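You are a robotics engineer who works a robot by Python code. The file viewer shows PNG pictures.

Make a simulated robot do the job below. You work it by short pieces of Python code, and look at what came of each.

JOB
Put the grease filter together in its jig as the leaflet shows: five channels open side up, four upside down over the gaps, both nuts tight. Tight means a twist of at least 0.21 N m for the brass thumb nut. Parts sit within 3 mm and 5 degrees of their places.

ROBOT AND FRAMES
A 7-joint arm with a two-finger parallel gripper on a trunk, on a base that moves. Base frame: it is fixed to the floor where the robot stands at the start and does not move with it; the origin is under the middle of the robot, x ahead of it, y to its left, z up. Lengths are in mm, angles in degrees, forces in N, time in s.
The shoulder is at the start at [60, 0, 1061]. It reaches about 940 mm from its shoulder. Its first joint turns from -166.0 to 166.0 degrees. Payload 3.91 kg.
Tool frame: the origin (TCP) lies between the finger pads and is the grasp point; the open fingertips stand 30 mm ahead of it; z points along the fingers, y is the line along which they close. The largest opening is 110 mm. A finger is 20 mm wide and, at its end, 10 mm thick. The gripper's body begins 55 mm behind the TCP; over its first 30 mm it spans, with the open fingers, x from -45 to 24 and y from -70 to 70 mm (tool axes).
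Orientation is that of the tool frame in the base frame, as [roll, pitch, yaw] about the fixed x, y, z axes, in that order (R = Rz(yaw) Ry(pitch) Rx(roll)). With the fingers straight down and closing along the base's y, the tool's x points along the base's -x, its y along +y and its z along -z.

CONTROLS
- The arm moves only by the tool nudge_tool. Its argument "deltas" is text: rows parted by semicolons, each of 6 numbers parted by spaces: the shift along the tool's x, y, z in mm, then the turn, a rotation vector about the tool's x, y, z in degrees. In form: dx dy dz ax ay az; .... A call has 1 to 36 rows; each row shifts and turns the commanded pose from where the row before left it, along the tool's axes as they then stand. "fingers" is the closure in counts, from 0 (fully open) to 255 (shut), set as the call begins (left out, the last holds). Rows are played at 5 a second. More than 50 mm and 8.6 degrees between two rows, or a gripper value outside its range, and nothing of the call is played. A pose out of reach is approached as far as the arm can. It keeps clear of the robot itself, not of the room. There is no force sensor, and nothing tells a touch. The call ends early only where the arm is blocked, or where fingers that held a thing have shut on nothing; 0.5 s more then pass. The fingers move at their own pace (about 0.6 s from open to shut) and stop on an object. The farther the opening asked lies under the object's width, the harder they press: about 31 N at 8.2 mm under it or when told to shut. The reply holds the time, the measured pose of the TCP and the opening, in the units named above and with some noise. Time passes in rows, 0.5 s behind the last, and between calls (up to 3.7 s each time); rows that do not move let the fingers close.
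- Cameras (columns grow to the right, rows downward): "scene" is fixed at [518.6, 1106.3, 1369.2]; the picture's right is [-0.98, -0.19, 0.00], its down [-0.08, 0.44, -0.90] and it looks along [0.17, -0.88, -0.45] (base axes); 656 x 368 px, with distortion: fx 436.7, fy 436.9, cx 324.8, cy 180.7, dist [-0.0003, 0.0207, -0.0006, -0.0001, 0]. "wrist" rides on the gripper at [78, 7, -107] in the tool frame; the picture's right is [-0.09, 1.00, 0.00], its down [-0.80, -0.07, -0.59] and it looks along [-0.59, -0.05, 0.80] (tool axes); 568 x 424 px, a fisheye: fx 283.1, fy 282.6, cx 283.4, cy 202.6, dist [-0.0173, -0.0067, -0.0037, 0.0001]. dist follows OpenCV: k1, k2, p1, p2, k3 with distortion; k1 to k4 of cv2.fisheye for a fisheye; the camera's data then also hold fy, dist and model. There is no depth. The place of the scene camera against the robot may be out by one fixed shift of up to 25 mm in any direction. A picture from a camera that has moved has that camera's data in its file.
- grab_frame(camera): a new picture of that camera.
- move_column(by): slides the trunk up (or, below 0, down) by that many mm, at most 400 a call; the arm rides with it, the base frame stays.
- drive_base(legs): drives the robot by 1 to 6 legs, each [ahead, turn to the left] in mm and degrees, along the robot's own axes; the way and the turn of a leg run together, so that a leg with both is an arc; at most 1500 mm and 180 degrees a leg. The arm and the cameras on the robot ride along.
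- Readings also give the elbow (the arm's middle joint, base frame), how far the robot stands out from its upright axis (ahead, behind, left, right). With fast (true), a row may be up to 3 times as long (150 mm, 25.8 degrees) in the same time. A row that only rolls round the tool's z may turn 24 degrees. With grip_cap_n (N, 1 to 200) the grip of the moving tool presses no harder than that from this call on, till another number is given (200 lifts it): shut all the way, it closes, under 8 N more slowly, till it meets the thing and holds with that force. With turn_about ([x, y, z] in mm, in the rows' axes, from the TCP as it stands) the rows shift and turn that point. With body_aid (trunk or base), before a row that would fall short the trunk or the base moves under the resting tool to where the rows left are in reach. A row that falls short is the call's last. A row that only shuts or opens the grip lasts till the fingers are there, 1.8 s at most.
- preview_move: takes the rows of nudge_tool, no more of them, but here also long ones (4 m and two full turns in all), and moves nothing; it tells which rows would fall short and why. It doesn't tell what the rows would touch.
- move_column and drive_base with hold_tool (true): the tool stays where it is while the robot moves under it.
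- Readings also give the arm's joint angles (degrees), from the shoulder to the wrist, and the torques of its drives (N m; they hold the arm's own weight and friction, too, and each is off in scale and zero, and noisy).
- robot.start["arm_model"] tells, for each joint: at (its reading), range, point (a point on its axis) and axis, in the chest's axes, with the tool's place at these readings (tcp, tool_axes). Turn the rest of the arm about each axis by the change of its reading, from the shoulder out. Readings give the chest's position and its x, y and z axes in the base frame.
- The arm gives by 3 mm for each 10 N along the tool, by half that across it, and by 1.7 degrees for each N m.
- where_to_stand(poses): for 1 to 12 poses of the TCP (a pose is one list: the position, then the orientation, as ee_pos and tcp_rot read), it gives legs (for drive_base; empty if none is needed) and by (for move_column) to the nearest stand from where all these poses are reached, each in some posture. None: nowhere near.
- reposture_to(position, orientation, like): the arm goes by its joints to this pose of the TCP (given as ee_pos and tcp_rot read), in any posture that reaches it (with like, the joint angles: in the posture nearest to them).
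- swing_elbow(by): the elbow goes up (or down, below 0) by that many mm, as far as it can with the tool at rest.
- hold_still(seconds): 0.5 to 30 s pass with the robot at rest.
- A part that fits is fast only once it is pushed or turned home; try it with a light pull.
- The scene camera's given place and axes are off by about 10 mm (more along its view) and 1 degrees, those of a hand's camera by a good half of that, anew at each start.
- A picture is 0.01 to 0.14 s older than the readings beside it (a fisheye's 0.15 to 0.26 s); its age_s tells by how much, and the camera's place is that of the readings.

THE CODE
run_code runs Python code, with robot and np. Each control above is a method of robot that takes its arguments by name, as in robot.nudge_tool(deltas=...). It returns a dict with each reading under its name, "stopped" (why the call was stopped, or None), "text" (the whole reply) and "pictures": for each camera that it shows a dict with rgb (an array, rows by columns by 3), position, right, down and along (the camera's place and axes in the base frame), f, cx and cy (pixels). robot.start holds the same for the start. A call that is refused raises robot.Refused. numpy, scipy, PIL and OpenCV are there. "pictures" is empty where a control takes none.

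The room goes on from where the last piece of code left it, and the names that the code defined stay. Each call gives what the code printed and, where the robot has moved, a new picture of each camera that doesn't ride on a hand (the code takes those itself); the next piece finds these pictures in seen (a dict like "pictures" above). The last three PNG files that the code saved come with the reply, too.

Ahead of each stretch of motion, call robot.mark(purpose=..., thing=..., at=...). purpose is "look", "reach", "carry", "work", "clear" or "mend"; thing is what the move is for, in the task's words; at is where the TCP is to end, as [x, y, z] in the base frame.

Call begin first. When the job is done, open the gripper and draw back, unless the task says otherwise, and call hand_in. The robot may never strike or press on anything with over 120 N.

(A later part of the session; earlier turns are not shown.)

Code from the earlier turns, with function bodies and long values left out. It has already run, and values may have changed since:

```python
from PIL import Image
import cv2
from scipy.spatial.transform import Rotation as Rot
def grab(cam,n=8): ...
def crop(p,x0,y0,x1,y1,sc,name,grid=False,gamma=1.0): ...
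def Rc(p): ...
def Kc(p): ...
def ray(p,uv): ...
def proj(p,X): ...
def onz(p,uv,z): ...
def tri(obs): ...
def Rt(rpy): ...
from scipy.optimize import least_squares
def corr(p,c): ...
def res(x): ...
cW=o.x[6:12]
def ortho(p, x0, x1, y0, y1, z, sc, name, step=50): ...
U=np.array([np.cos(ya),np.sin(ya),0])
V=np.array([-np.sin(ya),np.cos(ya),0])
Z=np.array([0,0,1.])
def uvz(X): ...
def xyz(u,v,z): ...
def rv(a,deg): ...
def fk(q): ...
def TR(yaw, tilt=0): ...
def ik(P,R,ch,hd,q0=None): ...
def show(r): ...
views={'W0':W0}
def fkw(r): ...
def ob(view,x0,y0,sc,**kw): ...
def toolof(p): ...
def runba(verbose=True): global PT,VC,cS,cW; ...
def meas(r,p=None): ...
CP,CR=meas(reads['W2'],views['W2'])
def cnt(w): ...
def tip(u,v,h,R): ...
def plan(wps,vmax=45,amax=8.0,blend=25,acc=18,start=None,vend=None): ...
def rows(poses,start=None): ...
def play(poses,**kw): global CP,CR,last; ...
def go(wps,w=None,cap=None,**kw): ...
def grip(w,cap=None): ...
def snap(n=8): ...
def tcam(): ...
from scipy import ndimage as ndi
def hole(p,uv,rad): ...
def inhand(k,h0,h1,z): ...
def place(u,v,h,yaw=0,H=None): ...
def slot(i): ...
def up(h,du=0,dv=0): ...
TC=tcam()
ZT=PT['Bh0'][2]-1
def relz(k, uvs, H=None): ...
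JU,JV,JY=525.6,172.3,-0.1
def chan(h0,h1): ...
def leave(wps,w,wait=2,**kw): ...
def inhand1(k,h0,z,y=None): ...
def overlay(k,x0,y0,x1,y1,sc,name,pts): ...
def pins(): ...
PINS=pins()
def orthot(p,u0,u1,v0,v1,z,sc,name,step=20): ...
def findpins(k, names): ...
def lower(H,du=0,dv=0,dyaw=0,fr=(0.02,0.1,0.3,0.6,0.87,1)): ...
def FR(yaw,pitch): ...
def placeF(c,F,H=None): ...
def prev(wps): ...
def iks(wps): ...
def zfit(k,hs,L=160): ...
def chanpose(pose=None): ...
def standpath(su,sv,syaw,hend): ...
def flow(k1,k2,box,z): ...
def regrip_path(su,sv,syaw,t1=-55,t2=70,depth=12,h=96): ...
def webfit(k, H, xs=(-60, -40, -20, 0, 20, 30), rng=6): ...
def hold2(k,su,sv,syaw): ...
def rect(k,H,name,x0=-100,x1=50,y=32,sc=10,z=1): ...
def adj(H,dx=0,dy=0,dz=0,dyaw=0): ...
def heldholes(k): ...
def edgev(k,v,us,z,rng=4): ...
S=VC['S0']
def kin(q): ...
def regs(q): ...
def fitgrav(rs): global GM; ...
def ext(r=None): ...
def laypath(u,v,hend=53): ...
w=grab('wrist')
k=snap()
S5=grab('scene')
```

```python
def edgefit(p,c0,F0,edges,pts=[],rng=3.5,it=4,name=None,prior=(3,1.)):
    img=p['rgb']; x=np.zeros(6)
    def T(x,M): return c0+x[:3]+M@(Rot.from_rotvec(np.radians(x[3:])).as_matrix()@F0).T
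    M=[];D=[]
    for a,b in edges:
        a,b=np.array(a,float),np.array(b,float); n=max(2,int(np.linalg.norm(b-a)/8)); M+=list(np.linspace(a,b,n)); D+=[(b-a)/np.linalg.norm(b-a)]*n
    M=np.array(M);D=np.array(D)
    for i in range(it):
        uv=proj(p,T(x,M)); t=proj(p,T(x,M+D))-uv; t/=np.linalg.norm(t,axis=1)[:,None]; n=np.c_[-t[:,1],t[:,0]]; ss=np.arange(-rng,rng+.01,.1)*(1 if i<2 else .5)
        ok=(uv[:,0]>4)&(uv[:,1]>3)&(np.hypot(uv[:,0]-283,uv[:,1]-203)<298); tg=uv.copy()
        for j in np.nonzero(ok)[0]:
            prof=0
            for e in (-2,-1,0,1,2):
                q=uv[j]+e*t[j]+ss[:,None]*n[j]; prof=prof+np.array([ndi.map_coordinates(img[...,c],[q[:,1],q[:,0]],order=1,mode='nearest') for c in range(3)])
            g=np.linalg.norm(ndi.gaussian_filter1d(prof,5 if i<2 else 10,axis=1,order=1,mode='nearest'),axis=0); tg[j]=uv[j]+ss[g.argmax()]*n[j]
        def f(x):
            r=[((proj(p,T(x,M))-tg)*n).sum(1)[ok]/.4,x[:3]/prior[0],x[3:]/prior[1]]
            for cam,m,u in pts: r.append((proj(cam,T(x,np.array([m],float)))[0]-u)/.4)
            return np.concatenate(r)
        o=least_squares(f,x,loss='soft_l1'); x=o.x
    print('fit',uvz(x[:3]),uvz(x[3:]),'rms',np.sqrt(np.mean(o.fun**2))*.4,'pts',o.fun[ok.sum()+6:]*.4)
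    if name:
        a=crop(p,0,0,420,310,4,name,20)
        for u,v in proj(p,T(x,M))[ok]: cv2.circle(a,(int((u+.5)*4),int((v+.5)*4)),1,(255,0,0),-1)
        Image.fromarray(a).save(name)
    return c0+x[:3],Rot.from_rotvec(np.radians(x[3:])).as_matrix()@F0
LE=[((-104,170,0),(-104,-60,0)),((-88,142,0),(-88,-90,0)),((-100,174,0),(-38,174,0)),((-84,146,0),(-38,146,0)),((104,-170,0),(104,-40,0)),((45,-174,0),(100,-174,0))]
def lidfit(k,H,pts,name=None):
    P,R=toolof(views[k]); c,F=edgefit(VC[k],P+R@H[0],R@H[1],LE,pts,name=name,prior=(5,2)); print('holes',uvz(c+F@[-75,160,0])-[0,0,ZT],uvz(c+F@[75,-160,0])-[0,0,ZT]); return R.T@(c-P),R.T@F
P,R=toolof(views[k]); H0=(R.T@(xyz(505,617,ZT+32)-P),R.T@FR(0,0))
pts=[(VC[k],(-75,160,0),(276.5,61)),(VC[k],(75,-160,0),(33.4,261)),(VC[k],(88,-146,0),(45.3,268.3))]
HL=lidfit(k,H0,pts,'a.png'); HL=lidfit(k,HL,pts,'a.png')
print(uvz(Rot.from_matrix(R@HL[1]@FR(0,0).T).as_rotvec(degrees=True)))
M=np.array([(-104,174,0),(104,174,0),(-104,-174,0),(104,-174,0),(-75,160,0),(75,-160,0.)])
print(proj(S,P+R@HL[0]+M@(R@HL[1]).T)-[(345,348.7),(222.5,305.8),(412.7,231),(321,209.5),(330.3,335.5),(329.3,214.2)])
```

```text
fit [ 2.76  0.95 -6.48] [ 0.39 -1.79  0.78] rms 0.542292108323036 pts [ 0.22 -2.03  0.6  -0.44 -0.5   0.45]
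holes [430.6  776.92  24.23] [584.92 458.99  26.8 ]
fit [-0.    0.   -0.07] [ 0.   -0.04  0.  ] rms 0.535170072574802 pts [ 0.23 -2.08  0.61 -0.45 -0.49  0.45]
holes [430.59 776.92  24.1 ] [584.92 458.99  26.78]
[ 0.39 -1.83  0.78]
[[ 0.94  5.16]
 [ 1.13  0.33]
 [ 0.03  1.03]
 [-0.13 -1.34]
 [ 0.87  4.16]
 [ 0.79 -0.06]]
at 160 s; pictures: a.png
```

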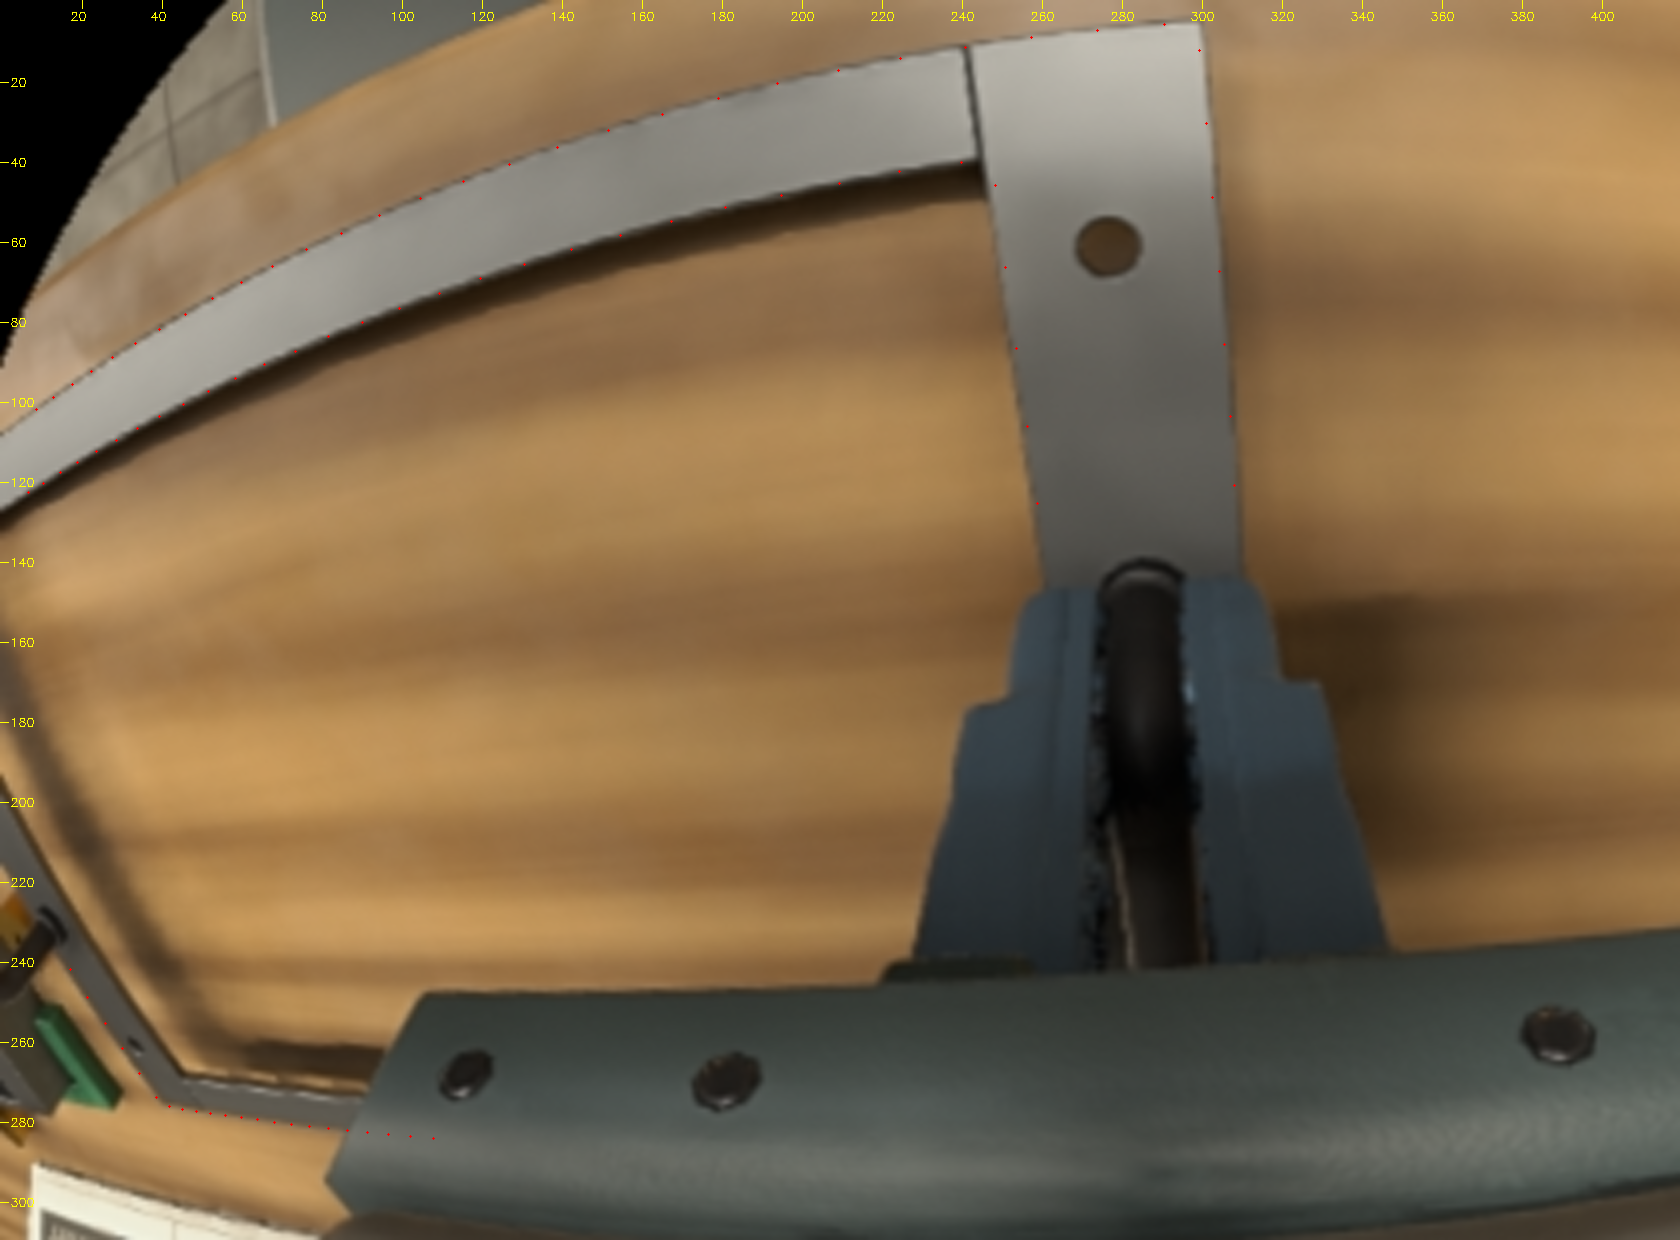

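```python
LE[1]=((-89,142,0),(-89,-90,0))
sp=[(345,348.7),(222.5,305.8),(412.7,231),(321,209.5),(330.3,335.5),(329.3,214.2)]
pts=[(VC[k],(-75,160,0),(276.5,61)),(VC[k],(75,-160,0),(33.4,261))]+[(S,m,u) for m,u in zip(M,sp)]
HL=lidfit(k,H0,pts); HL=lidfit(k,HL,pts,'a.png'); print(uvz(Rot.from_matrix(R@HL[1]@FR(0,0).T).as_rotvec(degrees=True)))
H57=lidfit('W57',H0,[]); H57=lidfit('W57',H57,[]); print(uvz(Rot.from_matrix(toolof(views['W57'])[1]@H57[1]@FR(0,0).T).as_rotvec(degrees=True)))
H58=lidfit('W58',HL,[]); print(uvz(Rot.from_matrix(R@H58[1]@FR(0,0).T).as_rotvec(degrees=True)))
```

```text
fit [ 3.47  0.95 -3.12] [0.6  0.15 0.8 ] rms 0.40468796993272327 pts [ 0.02  0.67  0.86  0.13  0.61  0.91  0.71 -0.05 -0.04 -1.72 -0.45 -1.09  0.47  0.55  0.47 -0.22]
holes [431.24 776.88  30.74] [585.69 459.03  27.02]
fit [ 0.  0. -0.] [ 0.   -0.01  0.  ] rms 0.4037318396504347 pts [ 0.02  0.67  0.86  0.13  0.61  0.92  0.7  -0.05 -0.05 -1.71 -0.45 -1.09  0.47  0.55  0.46 -0.22]
holes [431.24 776.88  30.73] [585.7  459.03  27.02]
[0.6  0.14 0.8 ]
fit [ 1.14  0.15 -1.68] [-0.43 -0.19  0.05] rms 0.3391259164962192 pts []
holes [430.78 776.2   -0.7 ] [581.25 456.45   3.57]
fit [ 0. -0. -0.] [-0.  0.  0.] rms 0.33668689282386194 pts []
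holes [430.78 776.2   -0.71] [581.26 456.45   3.58]
[-0.63 -0.28  0.09]
fit [ 0.02  0.02 -0.33] [-0.29  0.21  0.03] rms 0.3318402337247588 pts []
holes [431.2  776.88  29.88] [585.79 459.08  27.22]
[0.31 0.36 0.83]
at 160 s; pictures: a.png
```

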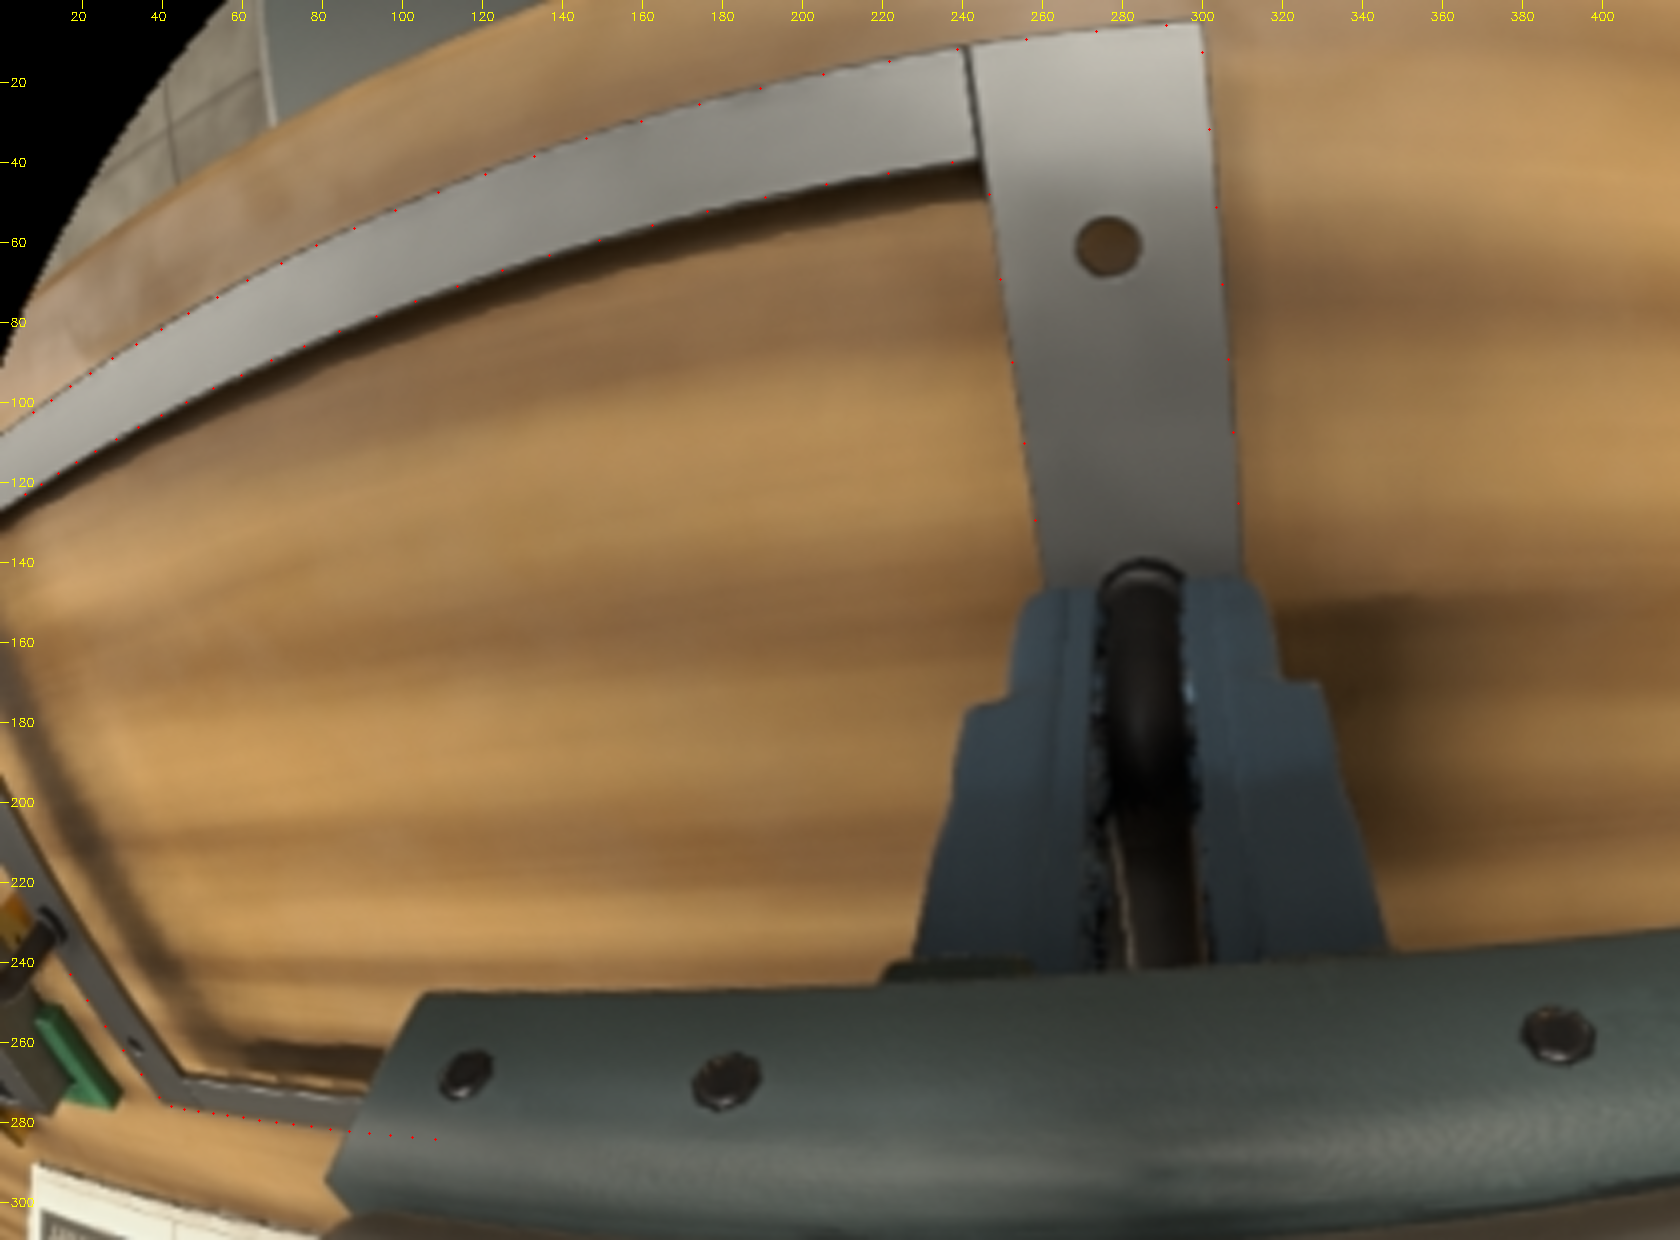

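```python
Fl=Rot.from_rotvec(0.78*U+0.38*V+0.78*Z,degrees=True).as_matrix()@FR(0,0); cl=xyz(431.2,776.9,ZT+32)-Fl@[-75,160,0]
HL=(R.T@(cl-P),R.T@Fl); HOLD=HL
def lidpose(h,tilt=0,du=0,dv=0,yaw=0):
    F=rv(U,-tilt)@FR(JY+yaw,0); c=xyz(450.8+du,332.6+dv,ZT+h)-F@[-75,160,0]; Rr=F@HOLD[1].T; return (c-Rr@HOLD[0],Rr)
go([up(44),lidpose(74,.4),lidpose(57,.4)],blend=22,vmax=36,acc=8,vend=6)
k=snap(); ext(); overlay(k,0,0,420,310,4,'a.png',list(PINS.values())+[PT['stL'],PT['stR']]); S6=grab('scene'); crop(S6,320,100,480,220,8,'c.png',10); overlay(k,0,220,100,300,12,'b.png',[PT['stR']])
```

```text
t 164.1 tip [501.44 332.21  66.81] err [-2.15 -0.13  0.19] [-0.07  0.14 -0.23] w 10.1 q [-43  16 -43 132  16  36 -10] tq [0.57, -12.49, -0.53, -7.21, -0.08, -0.18, 0.03] ch 1060.9
W59
resid [ 0.28  0.3   0.26 -0.78 -0.23 -0.2   0.15] force on tip (chest axes) [-0.83  0.87 -0.14]
at 164 s; pictures: scene, a.png, c.png, b.png
```

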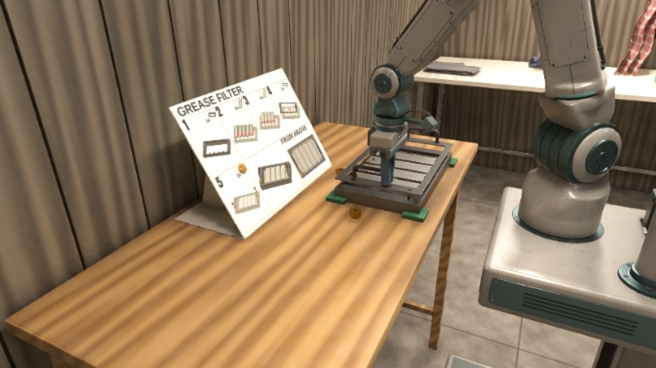

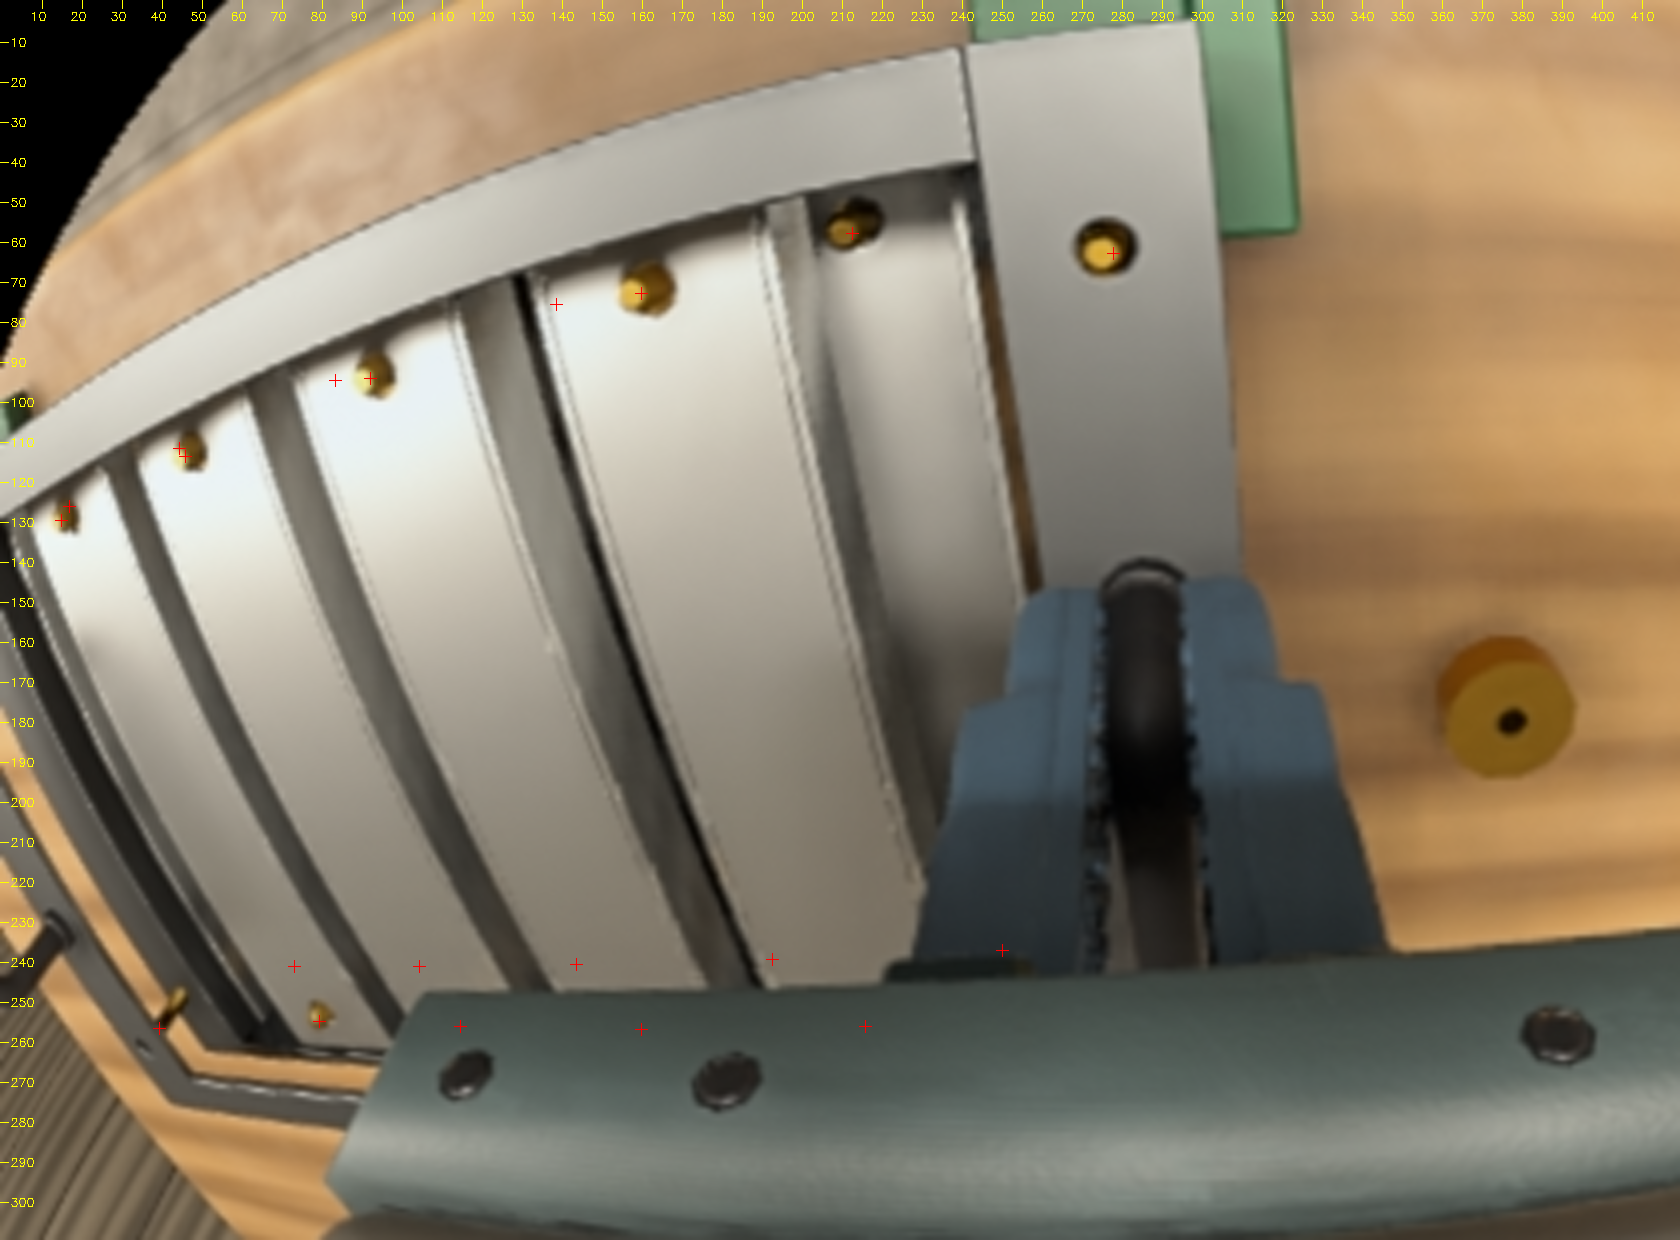

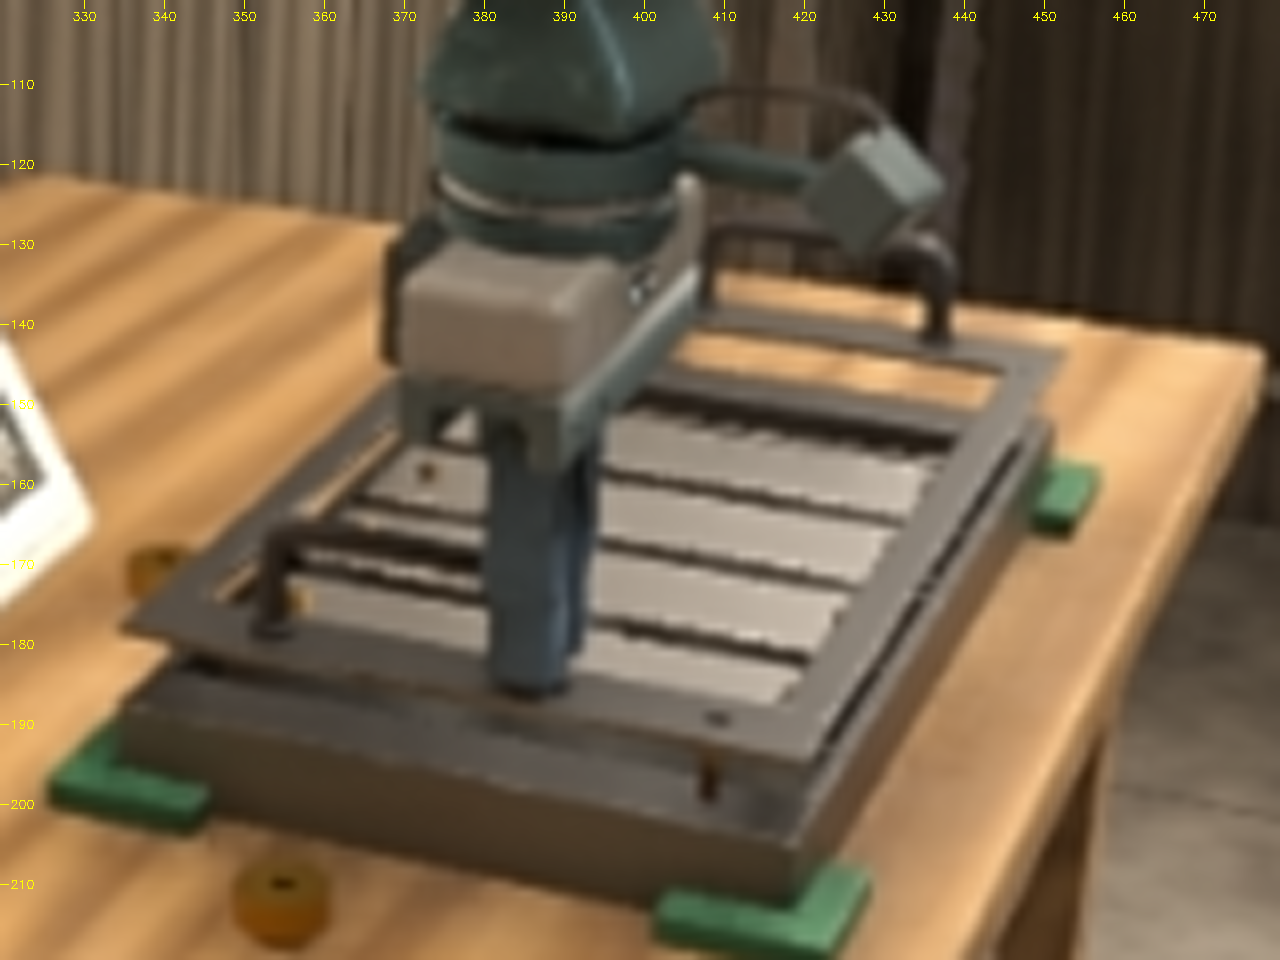

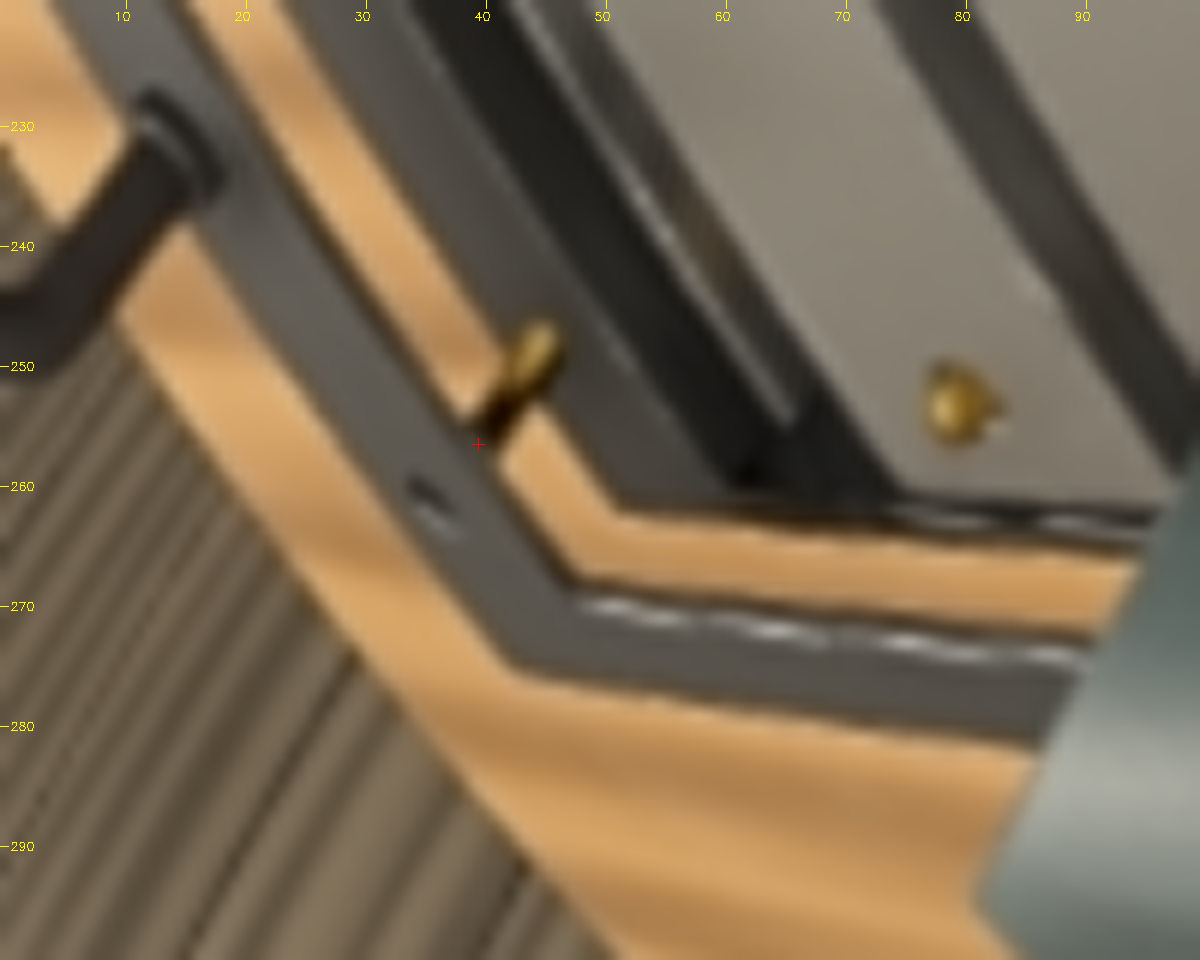

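```python
def JP3(x,y,z): return xyz(JU,JV,0)+FR(JY,0)@[x,y,0]+[0,0,z]
ZR=888.7; STL=JP3(-75,160,907.4); STR=JP3(75,-160,907.4)
def refcam(k,lst):
    p=corr(views[k],cW); X=np.array([a for a,b in lst]); uv=np.array([b for a,b in lst])
    o=least_squares(lambda e:np.r_[(proj(corr(p,e),X)-uv).ravel()/.4,e[:3]/2,e[3:]/.3],np.zeros(6),loss='soft_l1'); VC[k]=corr(p,o.x); print('cam shift',uvz(VC[k]['position']-p['position']),o.x[3:],'res',o.fun[:-6]*.4)
refcam(k,[(STL,(275,62.6)),(PINS['pN4'],(210.3,57.3)),(PINS['qN3'],(157.7,73)),(PINS['qN2'],(90.5,94)),(PINS['qN1'],(44.7,113.5)),(PINS['qN0'],(14,129.5)),(PINS['qF0'],(78.6,254.7)),(JP3(75,-160,ZR),(44.8,248.3)),(JP3(104,-174,ZR),(51,262.3))])
pts=[(VC[k],(-75,160,0),(276,61.3)),(VC[k],(75,-160,0),(35.6,261.7)),(S,(104,174,0),(334.5,177.7)),(S,(-104,174,0),(420.3,194.3)),(S,(-104,-174,0),(452.8,143.7))]
lidfit(k,lidfit(k,HL,pts),pts); print(uvz(STL),uvz(STR))
p=VC[k]
def az(uv): d=uvz(ray(p,uv)[0]); return np.degrees(np.arctan2(d[1],d[0]))
print([az(x) for x in [(44.8,248.3),(39.5,256.3),(35.6,261.7),(51,262.3),(42.8,275.6)]])
```

```text
cam shift [0.75 0.81 0.09] [0.06 0.1  0.12] res [-0.09 -0.07  0.22  0.23  0.1  -0.37 -0.03  0.1  -0.02  0.13 -0.14  0.22 -0.37  0.32  0.52 -1.21 -0.06 -0.15]
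fit [ 1.8   1.37 -1.55] [0.13 0.39 0.42] rms 0.35963848971873946 pts [-0.17  0.49  0.62 -0.23 -0.69  0.93 -0.42  1.04 -0.19 -0.74]
holes [449.51 333.38  56.7 ] [600.02  13.61  57.18]
fit [-0.  0. -0.] [-0.  0.  0.] rms 0.35854184935330274 pts [-0.16  0.48  0.63 -0.23 -0.69  0.93 -0.42  1.04 -0.19 -0.74]
holes [449.51 333.38  56.69] [600.02  13.62  57.18]
[450.88 332.43 907.4 ] [600.32  12.17 907.4 ]
[np.float64(-62.579745920757944), np.float64(-62.57988292014482), np.float64(-62.65683314890581), np.float64(-59.82215592529906), np.float64(-59.85695679847654)]
at 164 s; pictures: none, as the robot has not moved
```

```python
play([lidpose(h,.4,1.0,-.8,-.12) for h in (56,53.5,50.5,48,46.5)])
k=snap(); ext(); overlay(k,0,0,420,310,4,'a.png',[STL,STR]); overlay(k,0,220,100,300,12,'b.png',[STR])
```

```text
t 165.3 tip [503.76 330.92  56.37] err [-0.83 -0.54  0.25] [-0.01  0.13 -0.07] w 10.1 q [-41  18 -41 132  18  35 -12] tq [0.47, -12.42, -0.74, -7.43, -0.23, -0.24, 0.07] ch 1060.9
W60
resid [ 0.18  0.69  0.17 -1.17 -0.38 -0.26  0.19] force on tip (chest axes) [-1.05  1.43 -0.06]
at 165 s; pictures: scene, a.png, b.png
```

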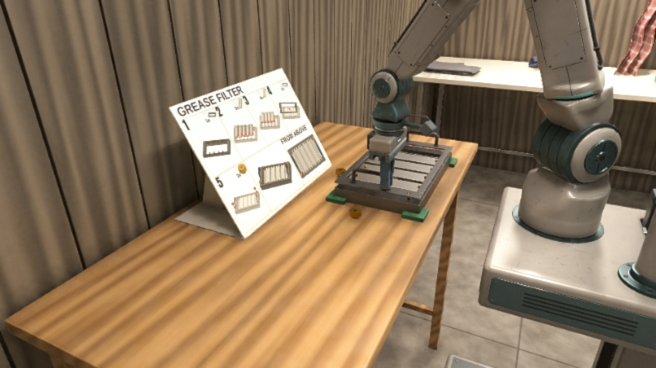

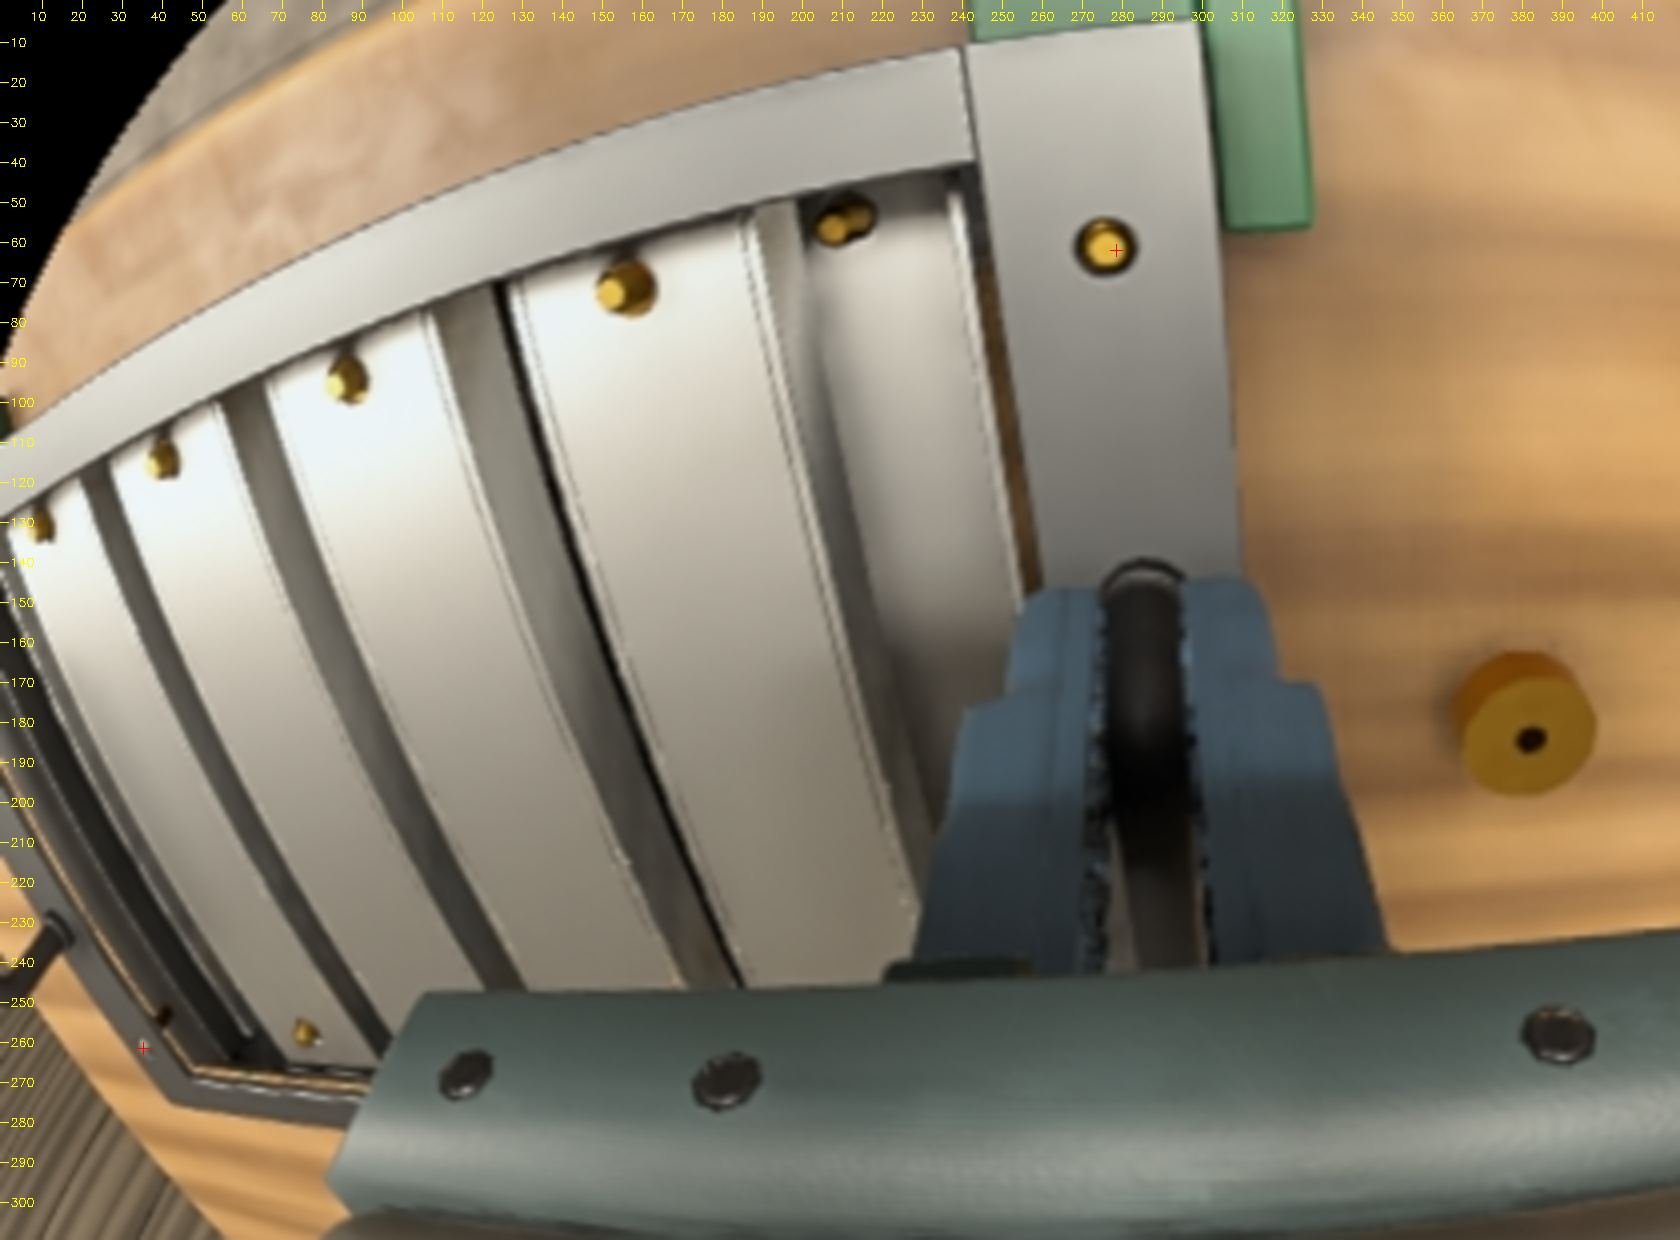

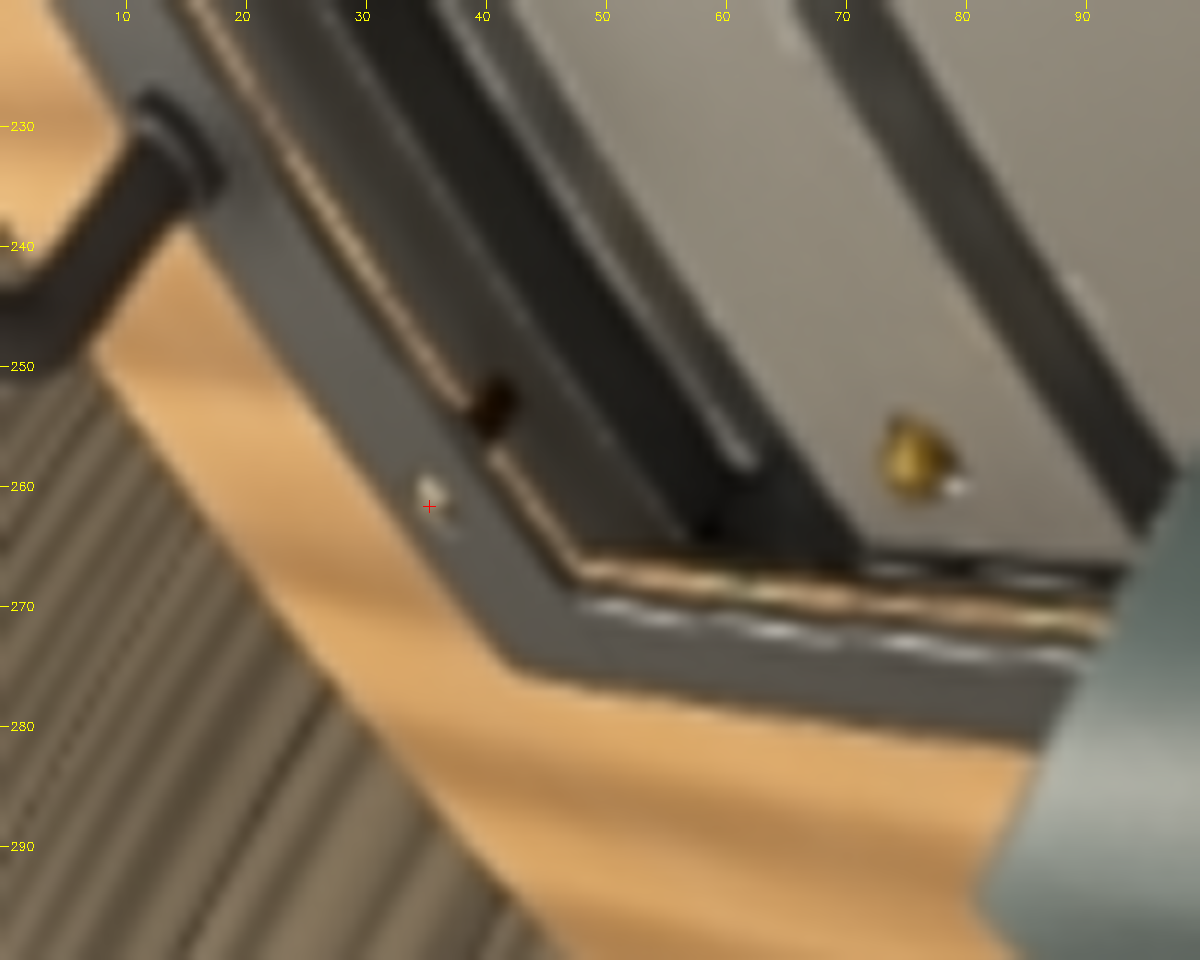

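```python
play([lidpose(h,t,1.0,-.8,-.12) for h,t in ((44,.3),(40,.2),(36,.1),(33.5,0),(32,0))])
k=snap(); ext(); overlay(k,0,0,420,310,4,'a.png',[STL,STR]); crop(views[k],355,150,425,215,14,'b.png',10,.8); crop(views['W13'],470,0,550,60,14,'c.png',10,.8);
```

```text
t 166.6 tip [503.26 329.5   44.17] err [-1.44 -1.67  2.54] [-0.45 -0.07 -0.17] w 10.1 q [-39  20 -39 133  20  33 -14] tq [-0.5, -11.31, 0.27, -5.89, 0.05, -0.19, 0.08] ch 1061.0
W61
resid [-0.79  2.07  1.26  0.14 -0.1  -0.21  0.2 ] force on tip (chest axes) [-1.29 -0.71  6.46]
at 167 s; pictures: scene, a.png, b.png, c.png
```

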